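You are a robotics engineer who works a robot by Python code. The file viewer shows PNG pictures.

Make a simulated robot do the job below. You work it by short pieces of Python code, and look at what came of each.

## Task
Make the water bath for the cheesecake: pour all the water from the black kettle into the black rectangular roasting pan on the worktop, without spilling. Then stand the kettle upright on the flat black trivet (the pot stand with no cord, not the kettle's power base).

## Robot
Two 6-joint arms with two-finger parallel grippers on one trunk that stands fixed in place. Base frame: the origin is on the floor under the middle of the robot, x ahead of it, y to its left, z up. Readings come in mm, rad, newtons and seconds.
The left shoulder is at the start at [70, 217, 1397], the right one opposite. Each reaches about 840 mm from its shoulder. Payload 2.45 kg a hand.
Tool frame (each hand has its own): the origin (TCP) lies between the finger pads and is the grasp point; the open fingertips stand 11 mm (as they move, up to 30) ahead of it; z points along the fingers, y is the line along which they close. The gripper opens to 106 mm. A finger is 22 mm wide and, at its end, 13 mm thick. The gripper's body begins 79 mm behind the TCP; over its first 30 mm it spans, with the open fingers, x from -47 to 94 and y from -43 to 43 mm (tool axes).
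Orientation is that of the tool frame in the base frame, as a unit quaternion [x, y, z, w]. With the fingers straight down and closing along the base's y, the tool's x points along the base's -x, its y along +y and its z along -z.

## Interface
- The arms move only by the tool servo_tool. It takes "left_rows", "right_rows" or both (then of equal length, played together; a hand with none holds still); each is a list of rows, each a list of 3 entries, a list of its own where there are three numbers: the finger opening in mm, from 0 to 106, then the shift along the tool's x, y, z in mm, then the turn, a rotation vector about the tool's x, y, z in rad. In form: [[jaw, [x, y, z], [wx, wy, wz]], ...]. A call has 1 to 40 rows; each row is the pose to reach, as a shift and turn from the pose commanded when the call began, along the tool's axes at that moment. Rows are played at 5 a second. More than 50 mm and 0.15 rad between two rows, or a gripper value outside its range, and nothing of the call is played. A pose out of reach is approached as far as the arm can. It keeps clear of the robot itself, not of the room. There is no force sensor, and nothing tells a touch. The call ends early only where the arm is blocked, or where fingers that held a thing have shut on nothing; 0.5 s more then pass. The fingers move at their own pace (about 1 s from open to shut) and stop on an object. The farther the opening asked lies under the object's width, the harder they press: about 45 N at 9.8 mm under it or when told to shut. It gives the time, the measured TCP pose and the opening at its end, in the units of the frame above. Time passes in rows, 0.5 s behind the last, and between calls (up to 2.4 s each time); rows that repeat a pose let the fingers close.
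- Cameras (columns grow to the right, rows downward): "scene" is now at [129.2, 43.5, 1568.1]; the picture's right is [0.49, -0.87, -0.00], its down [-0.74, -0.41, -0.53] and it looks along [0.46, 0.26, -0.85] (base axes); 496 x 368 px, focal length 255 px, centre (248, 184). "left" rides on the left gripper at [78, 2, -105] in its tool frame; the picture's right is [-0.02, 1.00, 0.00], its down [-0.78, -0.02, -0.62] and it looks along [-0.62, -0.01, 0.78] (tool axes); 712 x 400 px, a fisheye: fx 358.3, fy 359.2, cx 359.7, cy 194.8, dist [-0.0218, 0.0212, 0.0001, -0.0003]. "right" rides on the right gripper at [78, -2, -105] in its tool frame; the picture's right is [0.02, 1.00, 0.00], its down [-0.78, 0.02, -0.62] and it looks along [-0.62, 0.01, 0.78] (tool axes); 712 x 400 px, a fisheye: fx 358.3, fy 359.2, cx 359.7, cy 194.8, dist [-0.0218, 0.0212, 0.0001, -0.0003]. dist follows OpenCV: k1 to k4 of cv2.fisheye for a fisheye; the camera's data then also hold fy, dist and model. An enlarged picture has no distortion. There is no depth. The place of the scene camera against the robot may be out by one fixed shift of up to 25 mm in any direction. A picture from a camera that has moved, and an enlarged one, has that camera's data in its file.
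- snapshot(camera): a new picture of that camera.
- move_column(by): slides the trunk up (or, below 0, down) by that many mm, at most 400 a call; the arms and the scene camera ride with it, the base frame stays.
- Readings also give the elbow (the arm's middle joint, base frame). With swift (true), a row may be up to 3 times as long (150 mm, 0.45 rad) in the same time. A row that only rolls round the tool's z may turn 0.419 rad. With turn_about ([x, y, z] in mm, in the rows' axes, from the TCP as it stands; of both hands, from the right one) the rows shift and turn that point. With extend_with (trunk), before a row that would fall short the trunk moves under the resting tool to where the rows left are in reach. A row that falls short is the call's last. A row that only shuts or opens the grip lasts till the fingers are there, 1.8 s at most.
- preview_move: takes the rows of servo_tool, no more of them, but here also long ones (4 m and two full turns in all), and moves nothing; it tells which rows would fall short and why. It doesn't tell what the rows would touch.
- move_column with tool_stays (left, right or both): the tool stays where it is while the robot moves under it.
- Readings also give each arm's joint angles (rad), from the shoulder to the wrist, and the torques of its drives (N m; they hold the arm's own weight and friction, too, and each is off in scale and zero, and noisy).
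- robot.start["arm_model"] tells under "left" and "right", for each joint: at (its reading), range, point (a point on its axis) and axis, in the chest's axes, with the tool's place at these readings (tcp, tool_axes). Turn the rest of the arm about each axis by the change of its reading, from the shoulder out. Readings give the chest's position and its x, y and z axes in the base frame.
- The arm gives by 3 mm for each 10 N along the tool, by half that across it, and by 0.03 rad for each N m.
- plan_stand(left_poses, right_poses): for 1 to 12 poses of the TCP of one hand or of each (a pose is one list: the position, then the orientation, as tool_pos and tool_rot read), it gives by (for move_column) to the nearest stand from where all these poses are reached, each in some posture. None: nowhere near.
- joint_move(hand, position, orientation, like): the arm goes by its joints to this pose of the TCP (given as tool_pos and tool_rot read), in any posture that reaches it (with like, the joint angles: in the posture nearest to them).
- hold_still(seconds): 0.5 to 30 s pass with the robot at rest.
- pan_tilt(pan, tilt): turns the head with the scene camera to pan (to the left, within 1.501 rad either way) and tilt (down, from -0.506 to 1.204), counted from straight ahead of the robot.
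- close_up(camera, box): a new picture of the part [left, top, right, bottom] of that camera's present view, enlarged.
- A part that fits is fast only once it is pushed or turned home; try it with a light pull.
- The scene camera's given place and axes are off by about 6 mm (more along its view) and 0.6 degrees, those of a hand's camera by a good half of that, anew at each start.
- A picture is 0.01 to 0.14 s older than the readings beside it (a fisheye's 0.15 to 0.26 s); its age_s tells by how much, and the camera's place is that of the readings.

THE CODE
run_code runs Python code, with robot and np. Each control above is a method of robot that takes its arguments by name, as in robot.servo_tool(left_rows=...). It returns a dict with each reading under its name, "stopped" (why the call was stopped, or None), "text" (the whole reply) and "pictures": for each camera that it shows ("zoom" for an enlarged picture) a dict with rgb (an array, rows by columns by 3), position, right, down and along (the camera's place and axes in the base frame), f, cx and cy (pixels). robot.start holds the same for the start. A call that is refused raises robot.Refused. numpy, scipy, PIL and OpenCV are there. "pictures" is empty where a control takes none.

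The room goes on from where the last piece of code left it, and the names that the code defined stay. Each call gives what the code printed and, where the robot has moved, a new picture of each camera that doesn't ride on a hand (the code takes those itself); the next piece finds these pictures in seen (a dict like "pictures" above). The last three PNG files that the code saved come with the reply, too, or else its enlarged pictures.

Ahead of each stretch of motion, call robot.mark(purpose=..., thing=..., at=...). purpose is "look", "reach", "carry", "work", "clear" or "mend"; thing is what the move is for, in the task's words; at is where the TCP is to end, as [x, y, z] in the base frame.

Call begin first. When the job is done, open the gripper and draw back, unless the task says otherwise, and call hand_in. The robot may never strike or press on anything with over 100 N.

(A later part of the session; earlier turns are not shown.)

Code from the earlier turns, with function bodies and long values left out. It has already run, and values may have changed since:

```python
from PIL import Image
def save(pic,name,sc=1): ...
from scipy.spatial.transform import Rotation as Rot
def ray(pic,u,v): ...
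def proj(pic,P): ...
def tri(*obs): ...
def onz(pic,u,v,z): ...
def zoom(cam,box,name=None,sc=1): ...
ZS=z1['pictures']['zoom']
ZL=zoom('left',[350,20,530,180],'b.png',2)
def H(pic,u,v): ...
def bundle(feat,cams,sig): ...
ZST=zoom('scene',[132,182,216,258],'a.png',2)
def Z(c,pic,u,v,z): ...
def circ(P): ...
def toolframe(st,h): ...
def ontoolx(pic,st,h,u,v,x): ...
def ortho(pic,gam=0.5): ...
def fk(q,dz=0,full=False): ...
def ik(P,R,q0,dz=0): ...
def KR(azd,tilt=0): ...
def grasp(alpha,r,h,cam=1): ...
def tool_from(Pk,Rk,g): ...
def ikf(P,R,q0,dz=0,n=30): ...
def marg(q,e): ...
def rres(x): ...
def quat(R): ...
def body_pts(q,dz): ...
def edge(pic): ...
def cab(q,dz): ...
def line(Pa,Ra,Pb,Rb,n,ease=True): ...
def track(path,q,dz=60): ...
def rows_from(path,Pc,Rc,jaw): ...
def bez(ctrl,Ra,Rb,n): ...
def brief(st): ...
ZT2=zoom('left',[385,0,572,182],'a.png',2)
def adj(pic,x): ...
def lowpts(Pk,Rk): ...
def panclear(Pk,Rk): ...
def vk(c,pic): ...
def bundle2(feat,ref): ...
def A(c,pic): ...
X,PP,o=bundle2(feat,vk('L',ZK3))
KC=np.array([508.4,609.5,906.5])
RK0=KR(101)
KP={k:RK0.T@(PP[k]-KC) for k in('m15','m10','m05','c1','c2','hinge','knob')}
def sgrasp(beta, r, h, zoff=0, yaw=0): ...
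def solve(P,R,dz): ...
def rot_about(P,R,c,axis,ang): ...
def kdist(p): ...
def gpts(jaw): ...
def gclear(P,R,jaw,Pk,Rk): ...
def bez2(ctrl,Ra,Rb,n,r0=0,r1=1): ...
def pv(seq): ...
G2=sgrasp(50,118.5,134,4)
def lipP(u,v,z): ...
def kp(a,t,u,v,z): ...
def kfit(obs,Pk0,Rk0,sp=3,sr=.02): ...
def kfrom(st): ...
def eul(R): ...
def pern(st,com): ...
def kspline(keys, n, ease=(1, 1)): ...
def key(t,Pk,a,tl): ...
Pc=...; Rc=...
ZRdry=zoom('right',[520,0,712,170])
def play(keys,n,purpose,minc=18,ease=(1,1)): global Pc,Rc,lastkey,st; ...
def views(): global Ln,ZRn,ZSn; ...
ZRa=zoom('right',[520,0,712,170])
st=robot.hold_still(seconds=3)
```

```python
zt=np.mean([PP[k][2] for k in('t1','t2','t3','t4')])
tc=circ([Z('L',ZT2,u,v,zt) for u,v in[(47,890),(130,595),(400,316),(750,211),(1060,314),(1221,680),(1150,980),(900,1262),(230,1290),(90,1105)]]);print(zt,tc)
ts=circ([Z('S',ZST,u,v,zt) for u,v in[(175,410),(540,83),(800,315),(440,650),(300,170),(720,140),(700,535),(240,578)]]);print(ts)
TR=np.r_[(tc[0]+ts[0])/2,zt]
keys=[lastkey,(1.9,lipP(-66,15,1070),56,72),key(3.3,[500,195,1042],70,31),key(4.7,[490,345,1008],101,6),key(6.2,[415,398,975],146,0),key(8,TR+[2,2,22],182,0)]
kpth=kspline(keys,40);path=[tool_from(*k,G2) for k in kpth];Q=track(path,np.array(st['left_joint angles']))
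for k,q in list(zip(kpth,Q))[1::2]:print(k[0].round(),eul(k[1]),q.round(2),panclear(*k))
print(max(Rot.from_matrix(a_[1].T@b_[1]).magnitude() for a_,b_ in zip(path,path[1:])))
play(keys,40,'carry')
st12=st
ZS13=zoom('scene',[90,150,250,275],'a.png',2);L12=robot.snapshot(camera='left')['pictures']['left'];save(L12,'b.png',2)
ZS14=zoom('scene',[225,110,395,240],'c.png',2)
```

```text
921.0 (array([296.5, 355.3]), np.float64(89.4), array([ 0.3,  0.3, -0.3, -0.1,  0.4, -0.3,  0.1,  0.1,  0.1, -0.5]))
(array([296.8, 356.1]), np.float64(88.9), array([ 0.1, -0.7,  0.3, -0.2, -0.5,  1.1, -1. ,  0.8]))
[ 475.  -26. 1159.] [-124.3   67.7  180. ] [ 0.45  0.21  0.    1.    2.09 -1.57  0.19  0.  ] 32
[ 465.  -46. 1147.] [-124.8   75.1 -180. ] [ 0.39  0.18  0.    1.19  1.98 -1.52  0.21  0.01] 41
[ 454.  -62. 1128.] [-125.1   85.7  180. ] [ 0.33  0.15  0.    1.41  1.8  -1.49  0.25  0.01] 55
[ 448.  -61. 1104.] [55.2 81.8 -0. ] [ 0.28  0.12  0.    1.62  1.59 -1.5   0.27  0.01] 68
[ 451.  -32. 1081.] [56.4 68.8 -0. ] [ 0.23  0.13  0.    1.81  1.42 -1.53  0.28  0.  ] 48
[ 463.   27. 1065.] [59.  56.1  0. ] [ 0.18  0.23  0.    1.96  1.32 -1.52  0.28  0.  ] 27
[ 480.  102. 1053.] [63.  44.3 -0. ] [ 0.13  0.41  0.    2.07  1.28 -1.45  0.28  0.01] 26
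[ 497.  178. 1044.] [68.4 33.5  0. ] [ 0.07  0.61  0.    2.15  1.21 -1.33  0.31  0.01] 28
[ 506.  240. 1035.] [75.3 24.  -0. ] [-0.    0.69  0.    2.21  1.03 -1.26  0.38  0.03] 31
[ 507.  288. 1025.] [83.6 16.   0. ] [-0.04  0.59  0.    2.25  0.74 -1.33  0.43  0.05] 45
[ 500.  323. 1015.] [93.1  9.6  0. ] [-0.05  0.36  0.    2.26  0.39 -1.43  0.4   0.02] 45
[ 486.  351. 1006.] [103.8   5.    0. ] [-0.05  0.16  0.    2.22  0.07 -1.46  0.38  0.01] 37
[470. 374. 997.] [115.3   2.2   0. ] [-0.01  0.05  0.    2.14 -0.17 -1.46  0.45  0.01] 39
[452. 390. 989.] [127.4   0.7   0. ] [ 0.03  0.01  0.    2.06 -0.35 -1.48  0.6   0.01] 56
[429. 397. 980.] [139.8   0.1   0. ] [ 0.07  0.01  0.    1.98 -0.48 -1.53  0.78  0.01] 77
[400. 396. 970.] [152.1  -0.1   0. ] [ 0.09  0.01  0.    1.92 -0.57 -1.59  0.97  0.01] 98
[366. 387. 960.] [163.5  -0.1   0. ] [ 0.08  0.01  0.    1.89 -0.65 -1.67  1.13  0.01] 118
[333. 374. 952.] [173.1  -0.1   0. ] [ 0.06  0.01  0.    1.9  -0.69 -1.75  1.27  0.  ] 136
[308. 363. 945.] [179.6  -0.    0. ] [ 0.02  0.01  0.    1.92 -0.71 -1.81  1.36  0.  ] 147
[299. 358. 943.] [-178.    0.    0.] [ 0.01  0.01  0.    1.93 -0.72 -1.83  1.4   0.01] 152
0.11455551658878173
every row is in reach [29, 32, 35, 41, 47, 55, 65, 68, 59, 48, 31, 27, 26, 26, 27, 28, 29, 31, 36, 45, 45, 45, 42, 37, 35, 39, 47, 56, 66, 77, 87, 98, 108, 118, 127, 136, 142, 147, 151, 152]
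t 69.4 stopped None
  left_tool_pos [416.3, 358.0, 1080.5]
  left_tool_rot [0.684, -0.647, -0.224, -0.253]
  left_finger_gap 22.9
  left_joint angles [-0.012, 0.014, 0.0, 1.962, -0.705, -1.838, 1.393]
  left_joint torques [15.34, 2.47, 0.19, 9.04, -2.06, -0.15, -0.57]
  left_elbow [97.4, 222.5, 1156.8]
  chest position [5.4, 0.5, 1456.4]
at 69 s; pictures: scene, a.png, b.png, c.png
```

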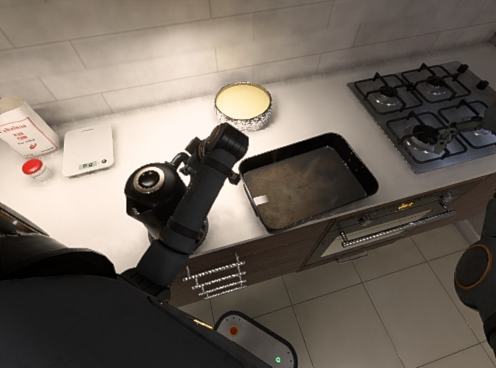

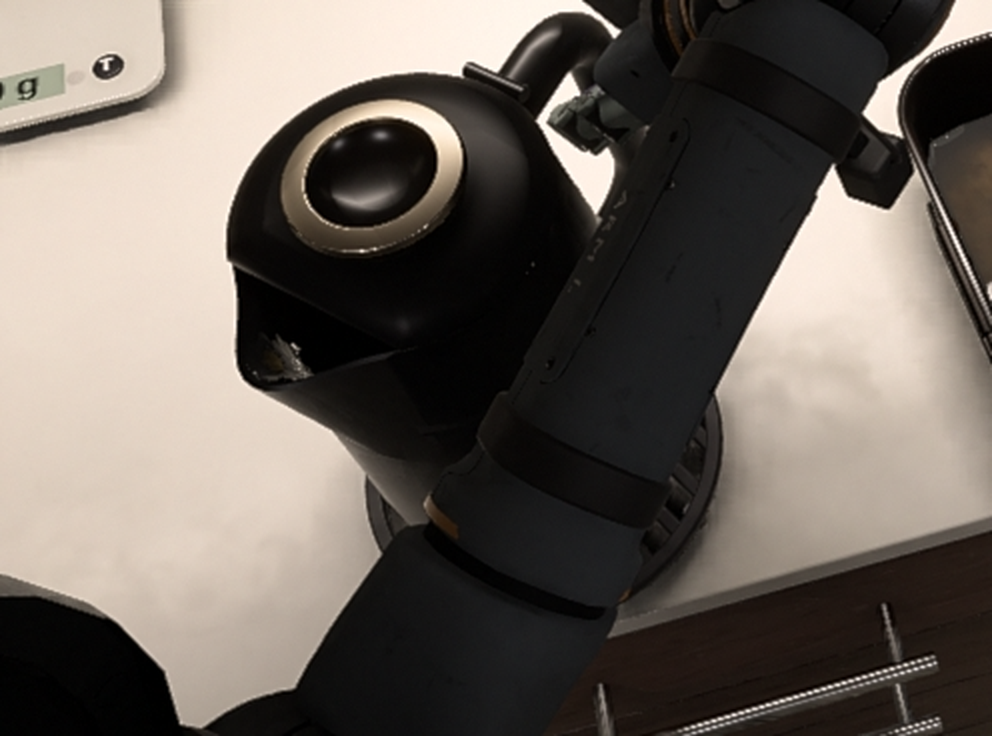

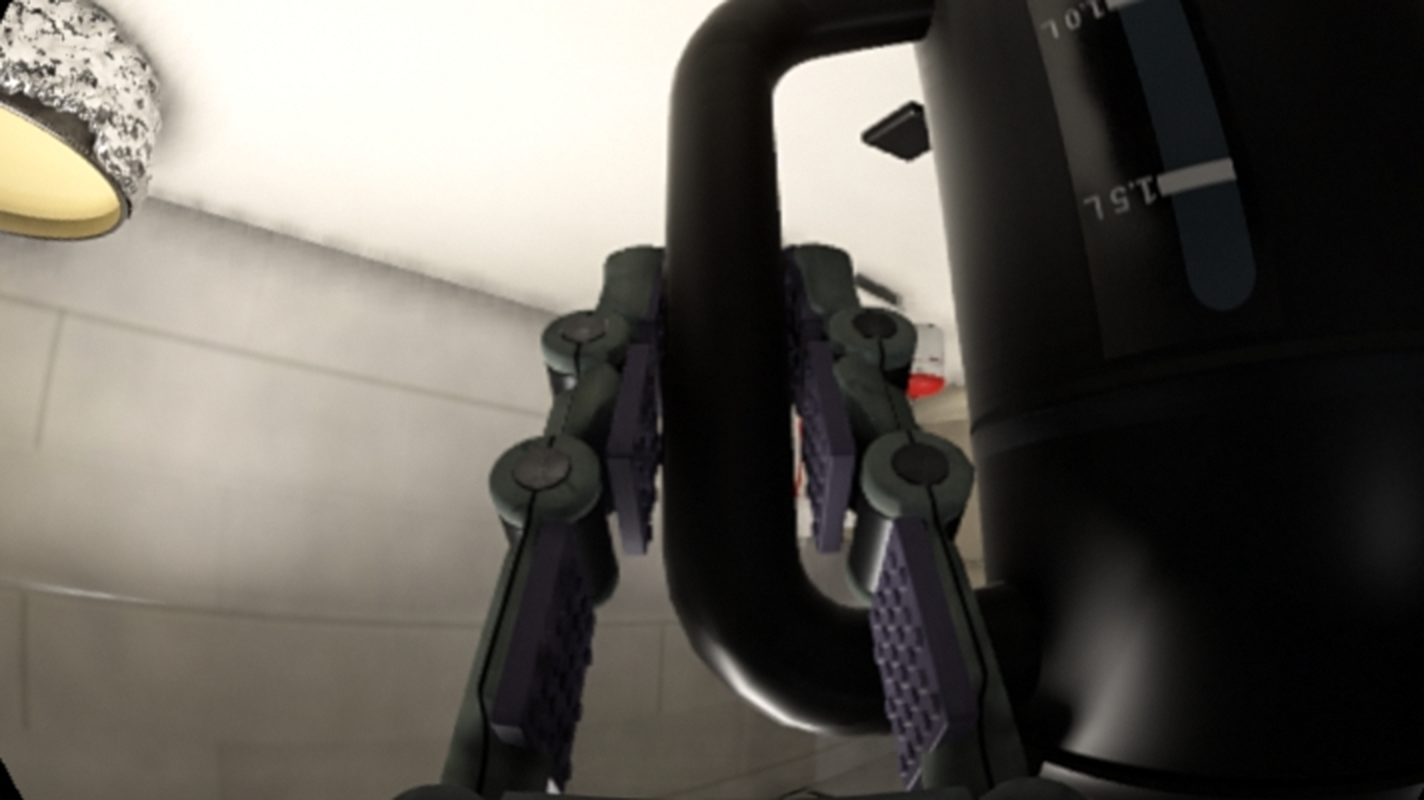

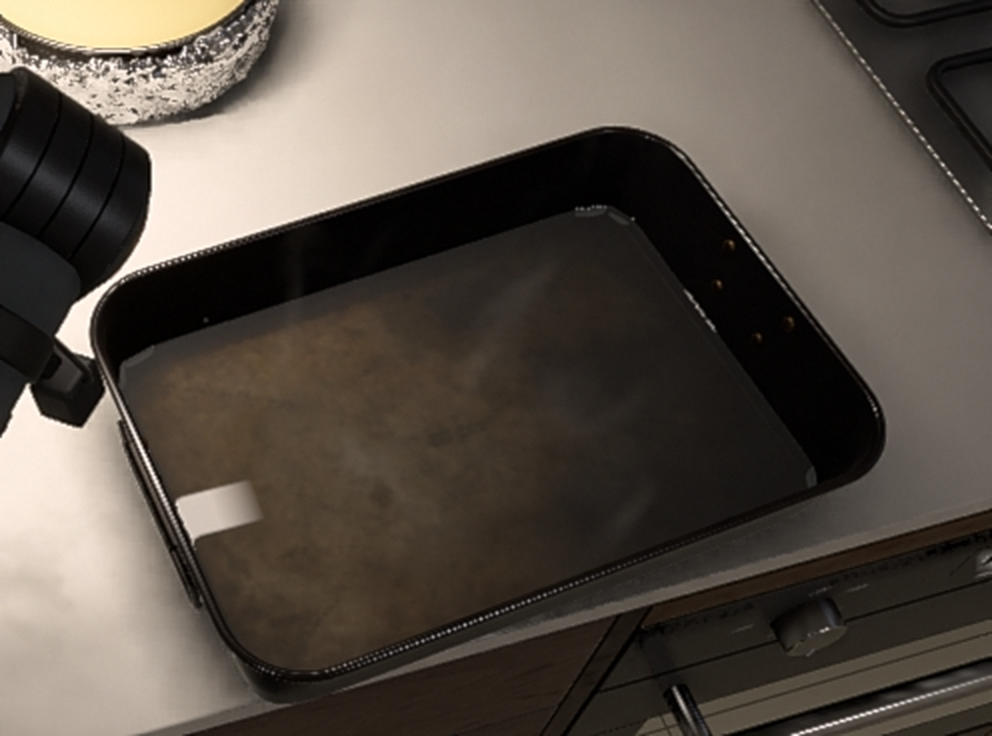

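```python
Pk,Rk=kfrom(st12);print(Pk,eul(Rk))
KP['hinge2']=RK0.T@(tri(H(A('S',ZS),558,198),H(A('L',ZL),428,1095))[0]-KC);print(KP)
for k in('knob','hinge','hinge2'):print(k,proj(A('S',ZS13),Pk+Rk@KP[k])*2+.5)
e_=kfit([('S',ZS13,'knob',371,172),('S',ZS13,'hinge',527,95),('S',ZS13,'hinge2',467,68)],Pk,Rk,3,.012);print(e_[0],eul(e_[1]),e_[2:])
print([np.linalg.norm(Z('S',ZS13,u,v,zt)[:2]-TR[:2]).round(1) for u,v in[(365,500),(380,548),(722,440),(700,525),(650,583)]])
print('T',proj(A('S',ZS13),PP['T'])*2+.5)
zoom('scene',[120,190,162,222],'a.png',2);
```

```text
[298.5277 354.971  942.9615] [-178.     0.2    0.6]
{'m15': array([-47.2381,  53.0888, 118.6   ]), 'm10': array([-48.4025,  54.4358,  84.    ]), 'm05': array([-49.1933,  55.6082,  50.5   ]), 'c1': array([-66.6129,  34.6469,  32.    ]), 'c2': array([-61.5165,  31.517 , 141.5   ]), 'hinge': array([-66.1235,  13.0569, 206.2   ]), 'knob': array([ -0.7881,   0.6625, 229.3   ]), 'lever': array([-69.5, -99.2,  23.8]), 'c3': array([-43.5325,  53.2854, 141.4   ]), 'hinge2': array([-65.5573, -15.4754, 205.    ])}
knob [[375.1489 179.1068]]
hinge [[525.0937  98.0286]]
hinge2 [[467.2767  75.3028]]
[298.1972 355.7991 947.1168] [-179.2    0.1    0.4] (array([ 0.2853, -0.7939,  4.1653, -0.0036, -0.0028, -0.0215]), array([ 0.8,  0.3, -1.7, -1.6,  0.9,  1.4,  0.1, -0.3,  1.4, -0.3, -0.2, -1.8]))
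[np.float64(89.6), np.float64(89.2), np.float64(90.2), np.float64(92.2), np.float64(92.4)]
T [[107.9379  65.1164]]
at 69 s; pictures: a.png
```

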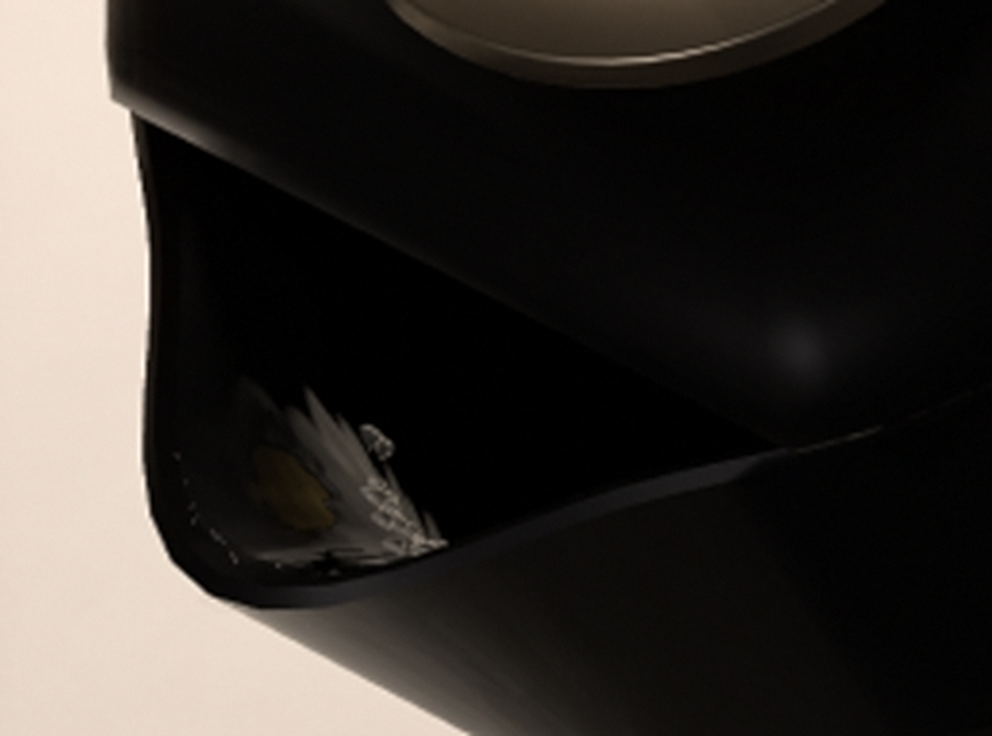

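```python
Pn=Pc+[-1.5,0,-25.5]
robot.mark(purpose='carry',thing='black kettle',at=Pn.round().tolist())
path=[(Pc+(Pn-Pc)*k,Rc) for k in(.1,.3,.52,.7,.82,.9,.96,1)]
st=robot.servo_tool(left_rows=rows_from(path,Pc,Rc,0));brief(st);Pc=Pn;st13=st
print(kfrom(st)[0],pern(st,[-5,0,90]))
ZS15=zoom('scene',[90,150,250,275],'a.png',2);L13=robot.snapshot(camera='left')['pictures']['left']
Image.fromarray(np.vstack([L12['rgb'],L13['rgb']]).astype(np.uint8)).save('b.png')
```

```text
t 71.2 stopped None
  left_tool_pos [415.3, 359.2, 1061.4]
  left_tool_rot [0.68, -0.65, -0.23, -0.249]
  left_finger_gap 22.9
  left_joint angles [-0.021, 0.012, 0.0, 1.901, -0.702, -1.798, 1.426]
  left_joint torques [7.75, -0.88, 0.24, 5.44, -0.37, -0.59, -0.25]
  left_elbow [94.1, 219.7, 1162.1]
  chest position [5.0, -0.2, 1455.7]
[295.2372 357.1061 925.8388] [ 0.2282  0.1397  0.      0.2049 -0.1301 -0.0571 -0.0726]
at 71 s; pictures: scene, a.png, b.png
```

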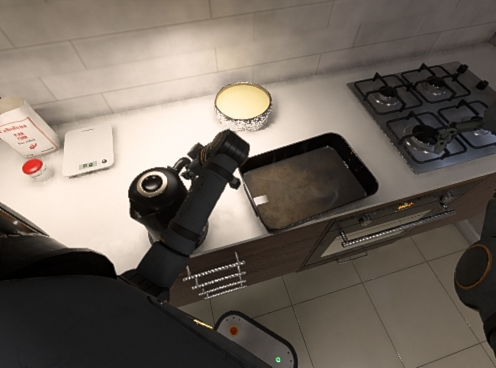

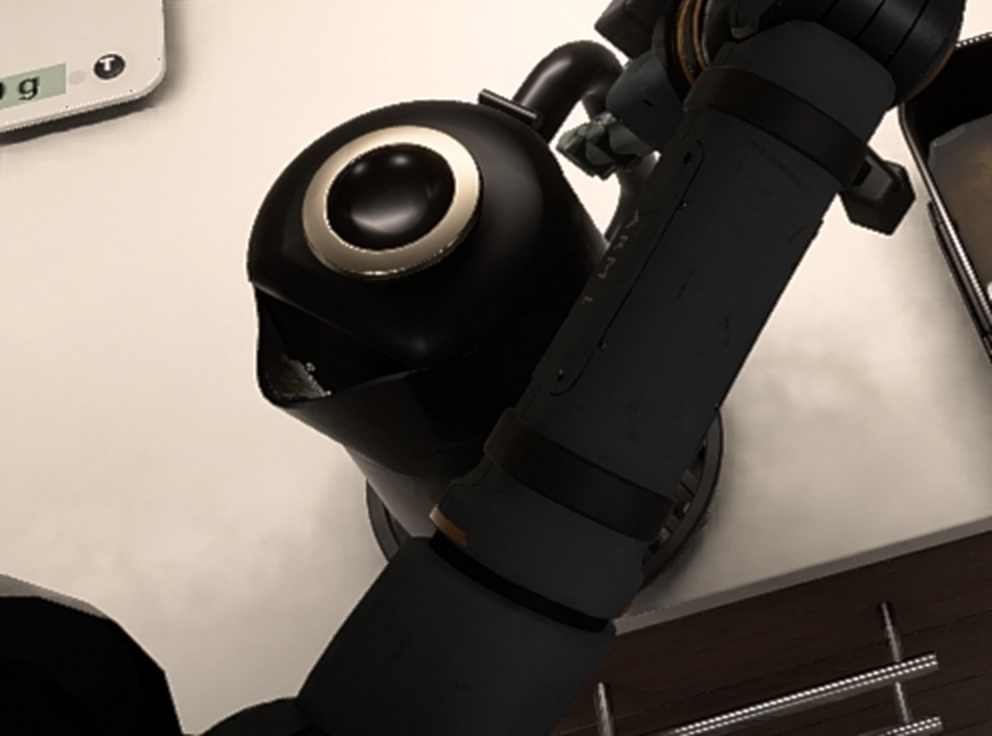

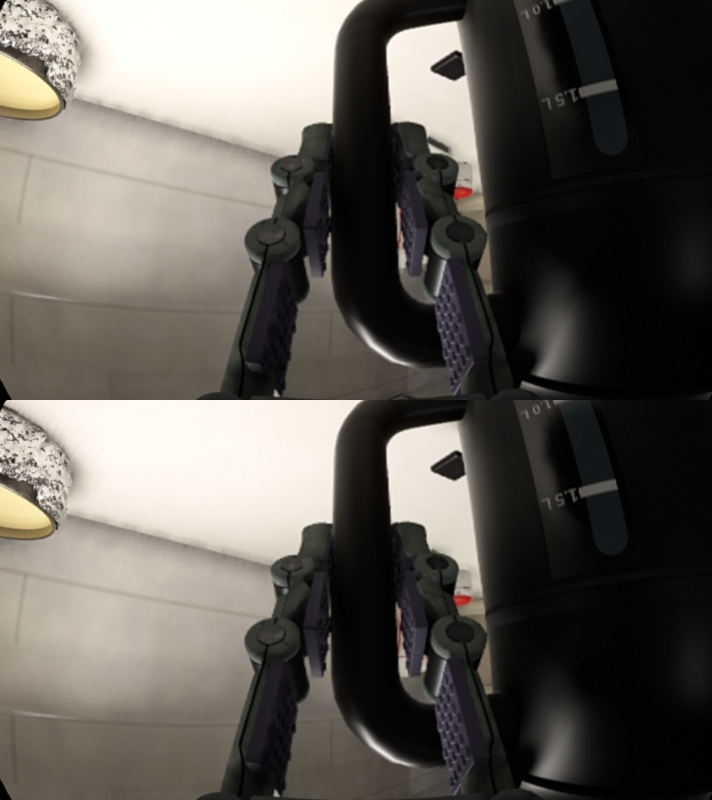

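```python
Pk,Rk=kfrom(st13);Rk=KR(182)
Po=Pc+[0,0,4];zt_=Rc[:,2]
Pe=Po-zt_*75+[85,0,25];Re=KR(165)@G2[1]
out=bez2([Po,Po-zt_*60,Po-zt_*75+[0,0,3],Po-zt_*75+[10,0,12],Pe],Rc,Re,14,.45,1)
print([gclear(P,R,37,Pk,Rk) for P,R in out]);print(track(out,np.array(st['left_joint angles']))[::2].round(2))
rows=rows_from([(Po,Rc),(Po,Rc)]+out,Pc,Rc,[0,37]+[37]*9+[45,55,68,80,90])
t=robot.preview_move(left_rows=rows)['text'];print(t)
if 'every row' in t and min(gclear(P,R,37,Pk,Rk) for P,R in out)>=3:
    robot.mark(purpose='clear',thing='black kettle',at=Pe.round().tolist())
    st=robot.servo_tool(left_rows=rows);brief(st);Pc,Rc=Pe,Re
    ZS16=zoom('scene',[90,150,250,275],'a.png',2);L14=robot.snapshot(camera='left')['pictures']['left'];save(L14,'b.png',2)
    save(robot.snapshot(camera='scene')['pictures']['scene'],'c.png',3)
```

```text
[6, 6, 6, 7, 9, 12, 12, 13, 13, 16, 24, 36, 49, 60]
[[-0.01 -0.02  0.    1.9  -0.74 -1.79  1.42  0.  ]
 [ 0.   -0.09  0.    1.94 -0.82 -1.81  1.36  0.  ]
 [ 0.03 -0.16  0.    1.97 -0.9  -1.83  1.31  0.  ]
 [ 0.05 -0.21  0.    1.98 -0.95 -1.83  1.26  0.  ]
 [ 0.07 -0.22  0.    1.98 -0.95 -1.8   1.18  0.  ]
 [ 0.12 -0.21  0.    1.96 -0.91 -1.76  1.11  0.  ]
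 [ 0.18 -0.18  0.    1.91 -0.86 -1.74  1.06  0.  ]]
left hand would fall short: row 8, 9, 10, 11, 12, 13, 14, 15, 16 (row 8: the arm would meet the robot's body; short by 6.0 mm and 0.0 rad; the last pose is in reach with the trunk moved by -150.0 mm; with extend_with the robot looks for a place from which the rows are in reach)
at 71 s; pictures: scene
```

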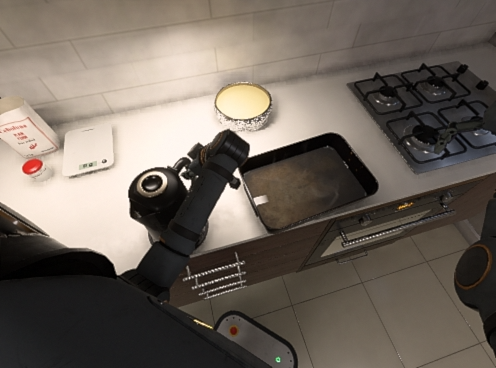

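```python
Pe=Po-zt_*58+[105,12,8];Re=Rc
out=bez2([Po,Po-zt_*50,Po-zt_*58,Po-zt_*62+[0,0,2],Po-zt_*60+[15,0,5],Pe],Rc,Re,14,.45,1)
gc=[gclear(P,R,37,Pk,Rk) for P,R in out];print(gc);print(track(out,np.array(st['left_joint angles']))[1::2].round(2))
rows=rows_from([(Po,Rc),(Po,Rc)]+out,Pc,Rc,[0,37]+[37]*10+[46,58,70,80])
t=robot.preview_move(left_rows=rows)['text'];print(t)
if 'every row' in t and min(gc)>=3:
    robot.mark(purpose='clear',thing='black kettle',at=Pe.round().tolist())
    st=robot.servo_tool(left_rows=rows);brief(st);Pc,Rc=Pe,Re
    ZS16=zoom('scene',[90,150,250,275],'a.png',2);L14=robot.snapshot(camera='left')['pictures']['left'];save(L14,'b.png',2)
    save(robot.snapshot(camera='scene')['pictures']['scene'],'c.png',3)
```

```text
[6, 6, 6, 7, 8, 9, 8, 7, 6, 5, 13, 29, 46, 61]
[[-0.   -0.05  0.    1.92 -0.78 -1.8   1.39  0.  ]
 [ 0.01 -0.12  0.    1.95 -0.85 -1.82  1.34  0.  ]
 [ 0.03 -0.16  0.    1.96 -0.9  -1.83  1.31  0.  ]
 [ 0.06 -0.17  0.    1.94 -0.91 -1.83  1.3   0.  ]
 [ 0.13 -0.14  0.    1.87 -0.89 -1.85  1.32  0.  ]
 [ 0.24 -0.1   0.    1.73 -0.84 -1.85  1.35  0.  ]
 [ 0.37 -0.07  0.    1.57 -0.8  -1.83  1.39  0.  ]]
every row is in reach
t 75.8 stopped None
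  left_tool_pos [520.5, 333.7, 1111.4]
  left_tool_rot [0.683, -0.645, -0.232, -0.253]
  left_finger_gap 79.7
  left_joint angles [0.36, -0.07, 0.0, 1.583, -0.801, -1.838, 1.388]
  left_joint torques [18.86, 0.35, 0.23, 7.13, -0.82, 0.23, 0.06]
  left_elbow [201.6, 196.2, 1191.5]
  chest position [6.5, -1.6, 1455.9]
at 76 s; pictures: scene, a.png, b.png, c.png
```

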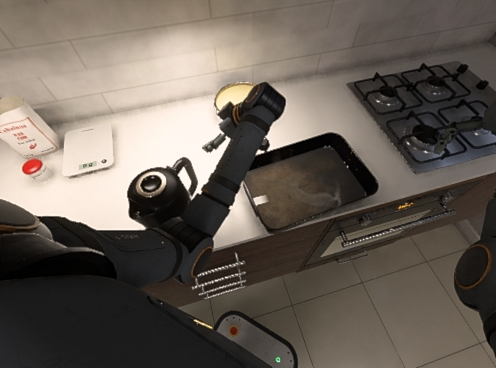

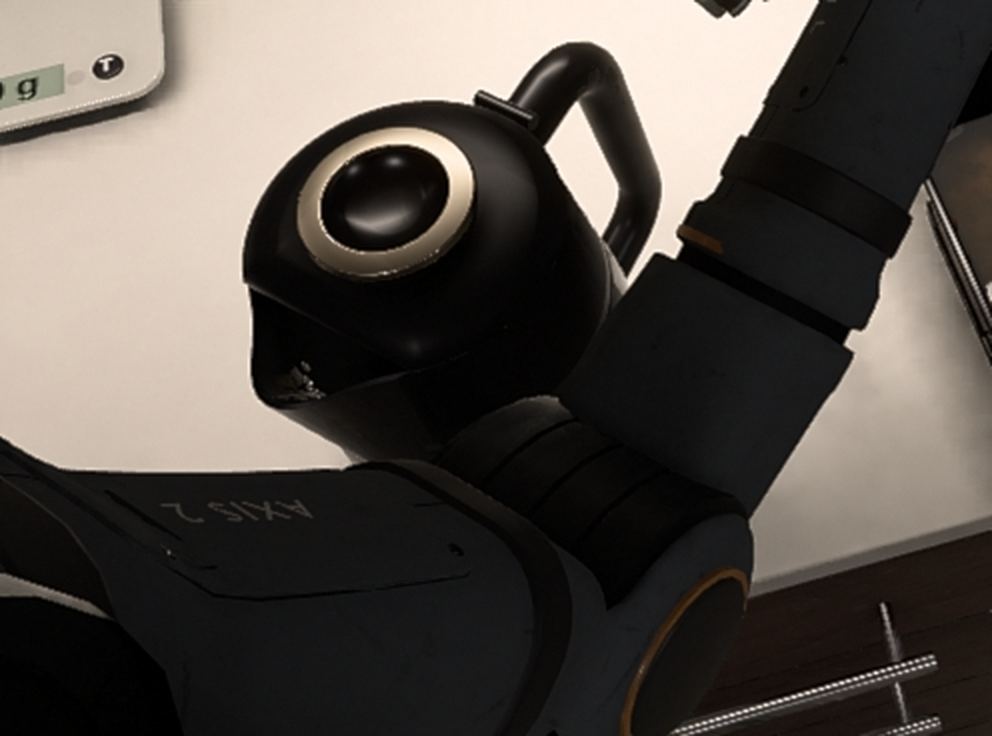

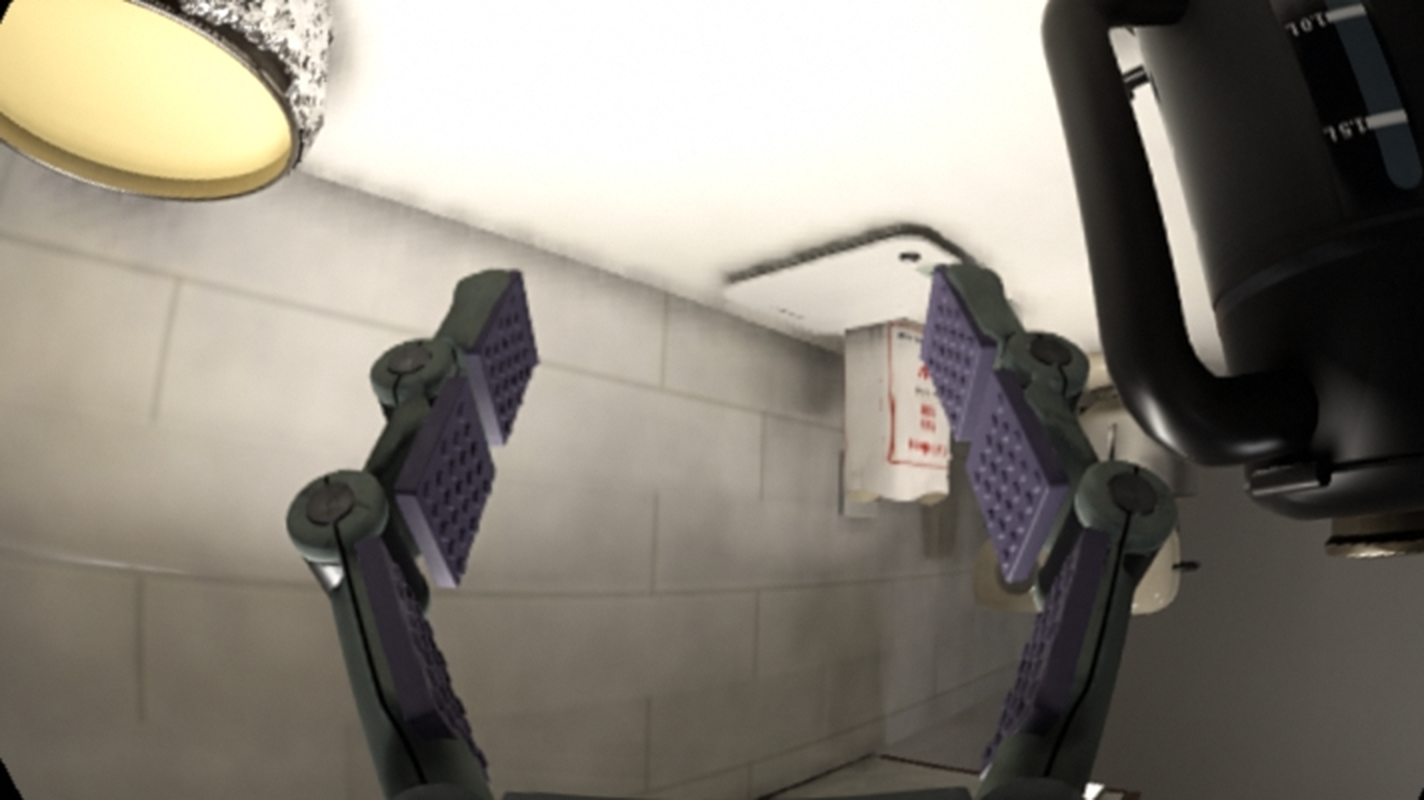

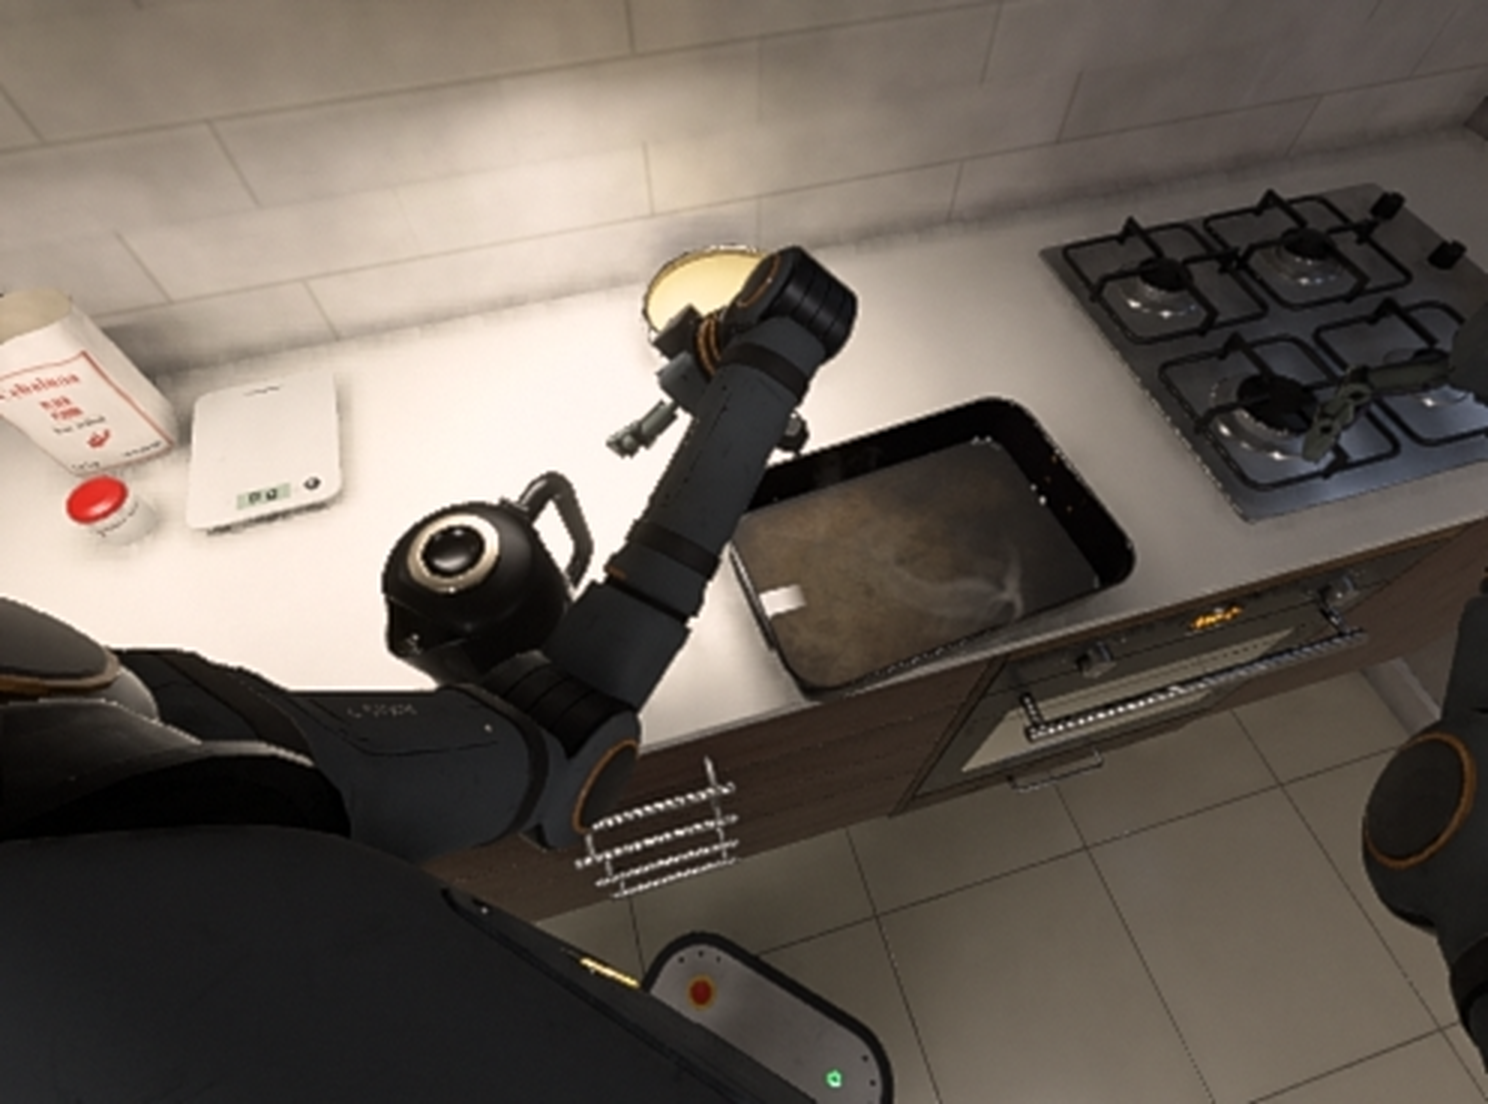

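```python
f_=kfit([('S',ZS16,'knob',385,198),('S',ZS16,'hinge',533,123),('S',ZS16,'hinge2',477,97),('L',L14,'m15',1406,116),('L',L14,'m10',1364,11),('L',L14,'hinge',1324,476)],Pk,Rk,8,.05);print(f_[0],eul(f_[1]),f_[3],TR)
Pe=Pc+[70,15,35];rows=rows_from(line(Pc,Rc,Pe,Rc,5),Pc,Rc,np.linspace(86,106,5))
t=robot.preview_move(left_rows=rows)['text'];print(t)
if 'every row' in t:
    robot.mark(purpose='clear',thing='black kettle',at=Pe.round().tolist())
    st=robot.servo_tool(left_rows=rows);brief(st);Pc=Pe
zoom('scene',[90,120,290,280],'a.png',2);zoom('scene',[225,110,395,240],'b.png',2)
Image.fromarray(np.vstack([robot.snapshot(camera=c)['pictures'][c]['rgb'] for c in('left','right')]).astype(np.uint8)).save('c.png')
```

```text
[301.1079 358.565  922.3353] [179.6   0.6   1. ] [-0.   2.6  1.1  0.2  2.9  2.1 -0.6  3.2  0.2  0.  -2.3  0.  -0.7 -0.2 -0.4  0.4  0.2 -0.8] [296.65 355.7  921.  ]
every row is in reach
t 77.3 stopped None
  left_tool_pos [587.9, 350.7, 1143.6]
  left_tool_rot [0.682, -0.646, -0.23, -0.255]
  left_finger_gap 105.7
  left_joint angles [0.62, -0.017, 0.0, 1.299, -0.742, -1.819, 1.408]
  left_joint torques [22.69, 0.1, 0.35, 7.6, -0.92, 0.21, 0.06]
  left_elbow [266.7, 209.8, 1232.1]
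  chest position [6.9, -1.5, 1455.9]
at 77 s; pictures: scene, a.png, b.png, c.png
```

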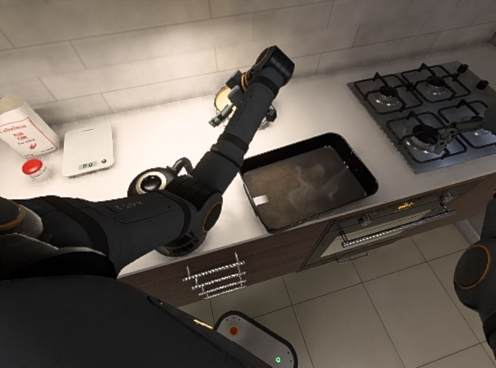

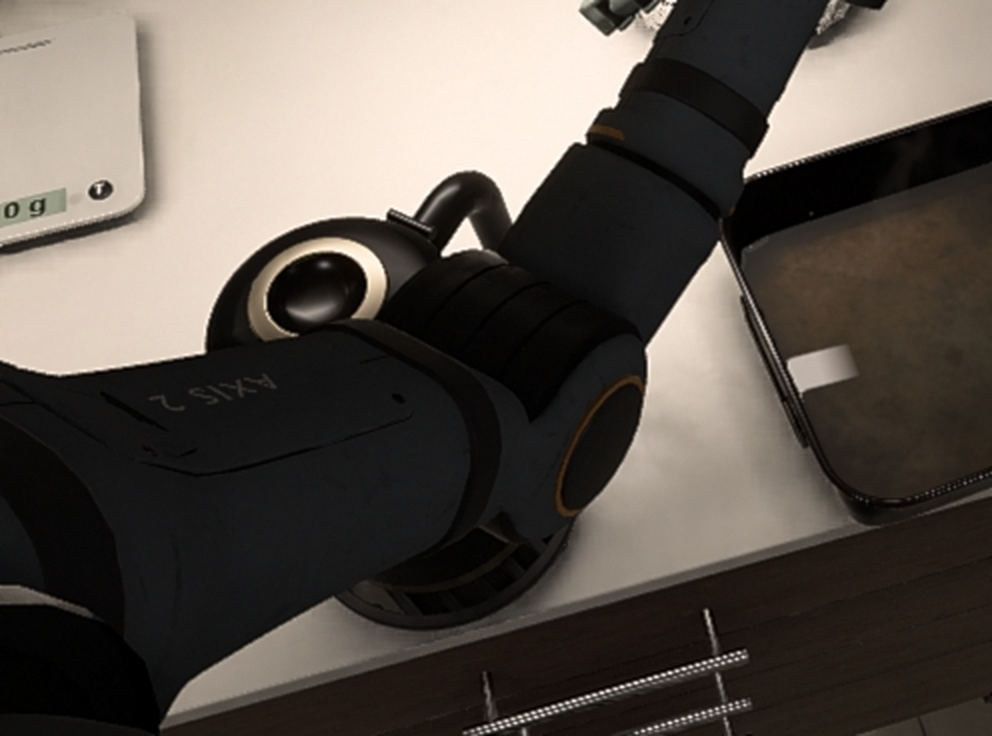

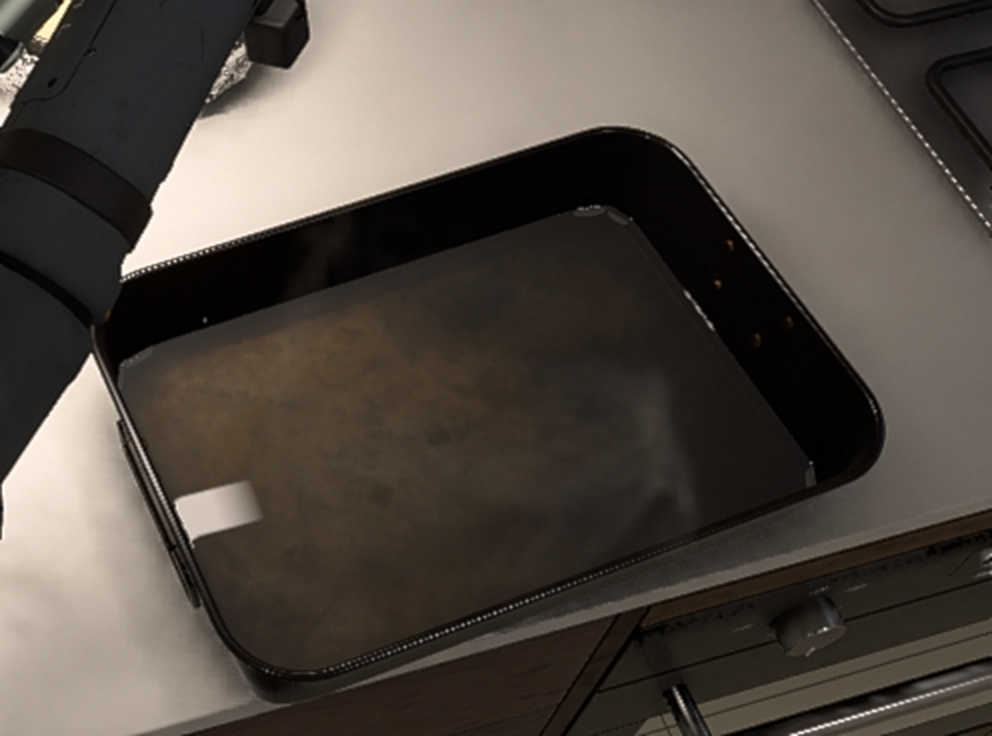

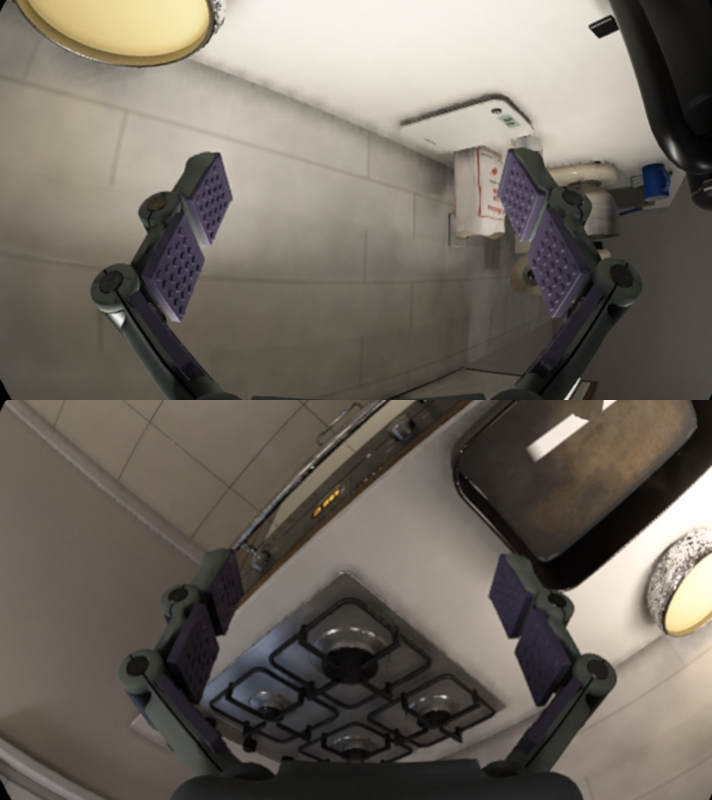

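Request:
hand_in()

```text
Handed in.
```

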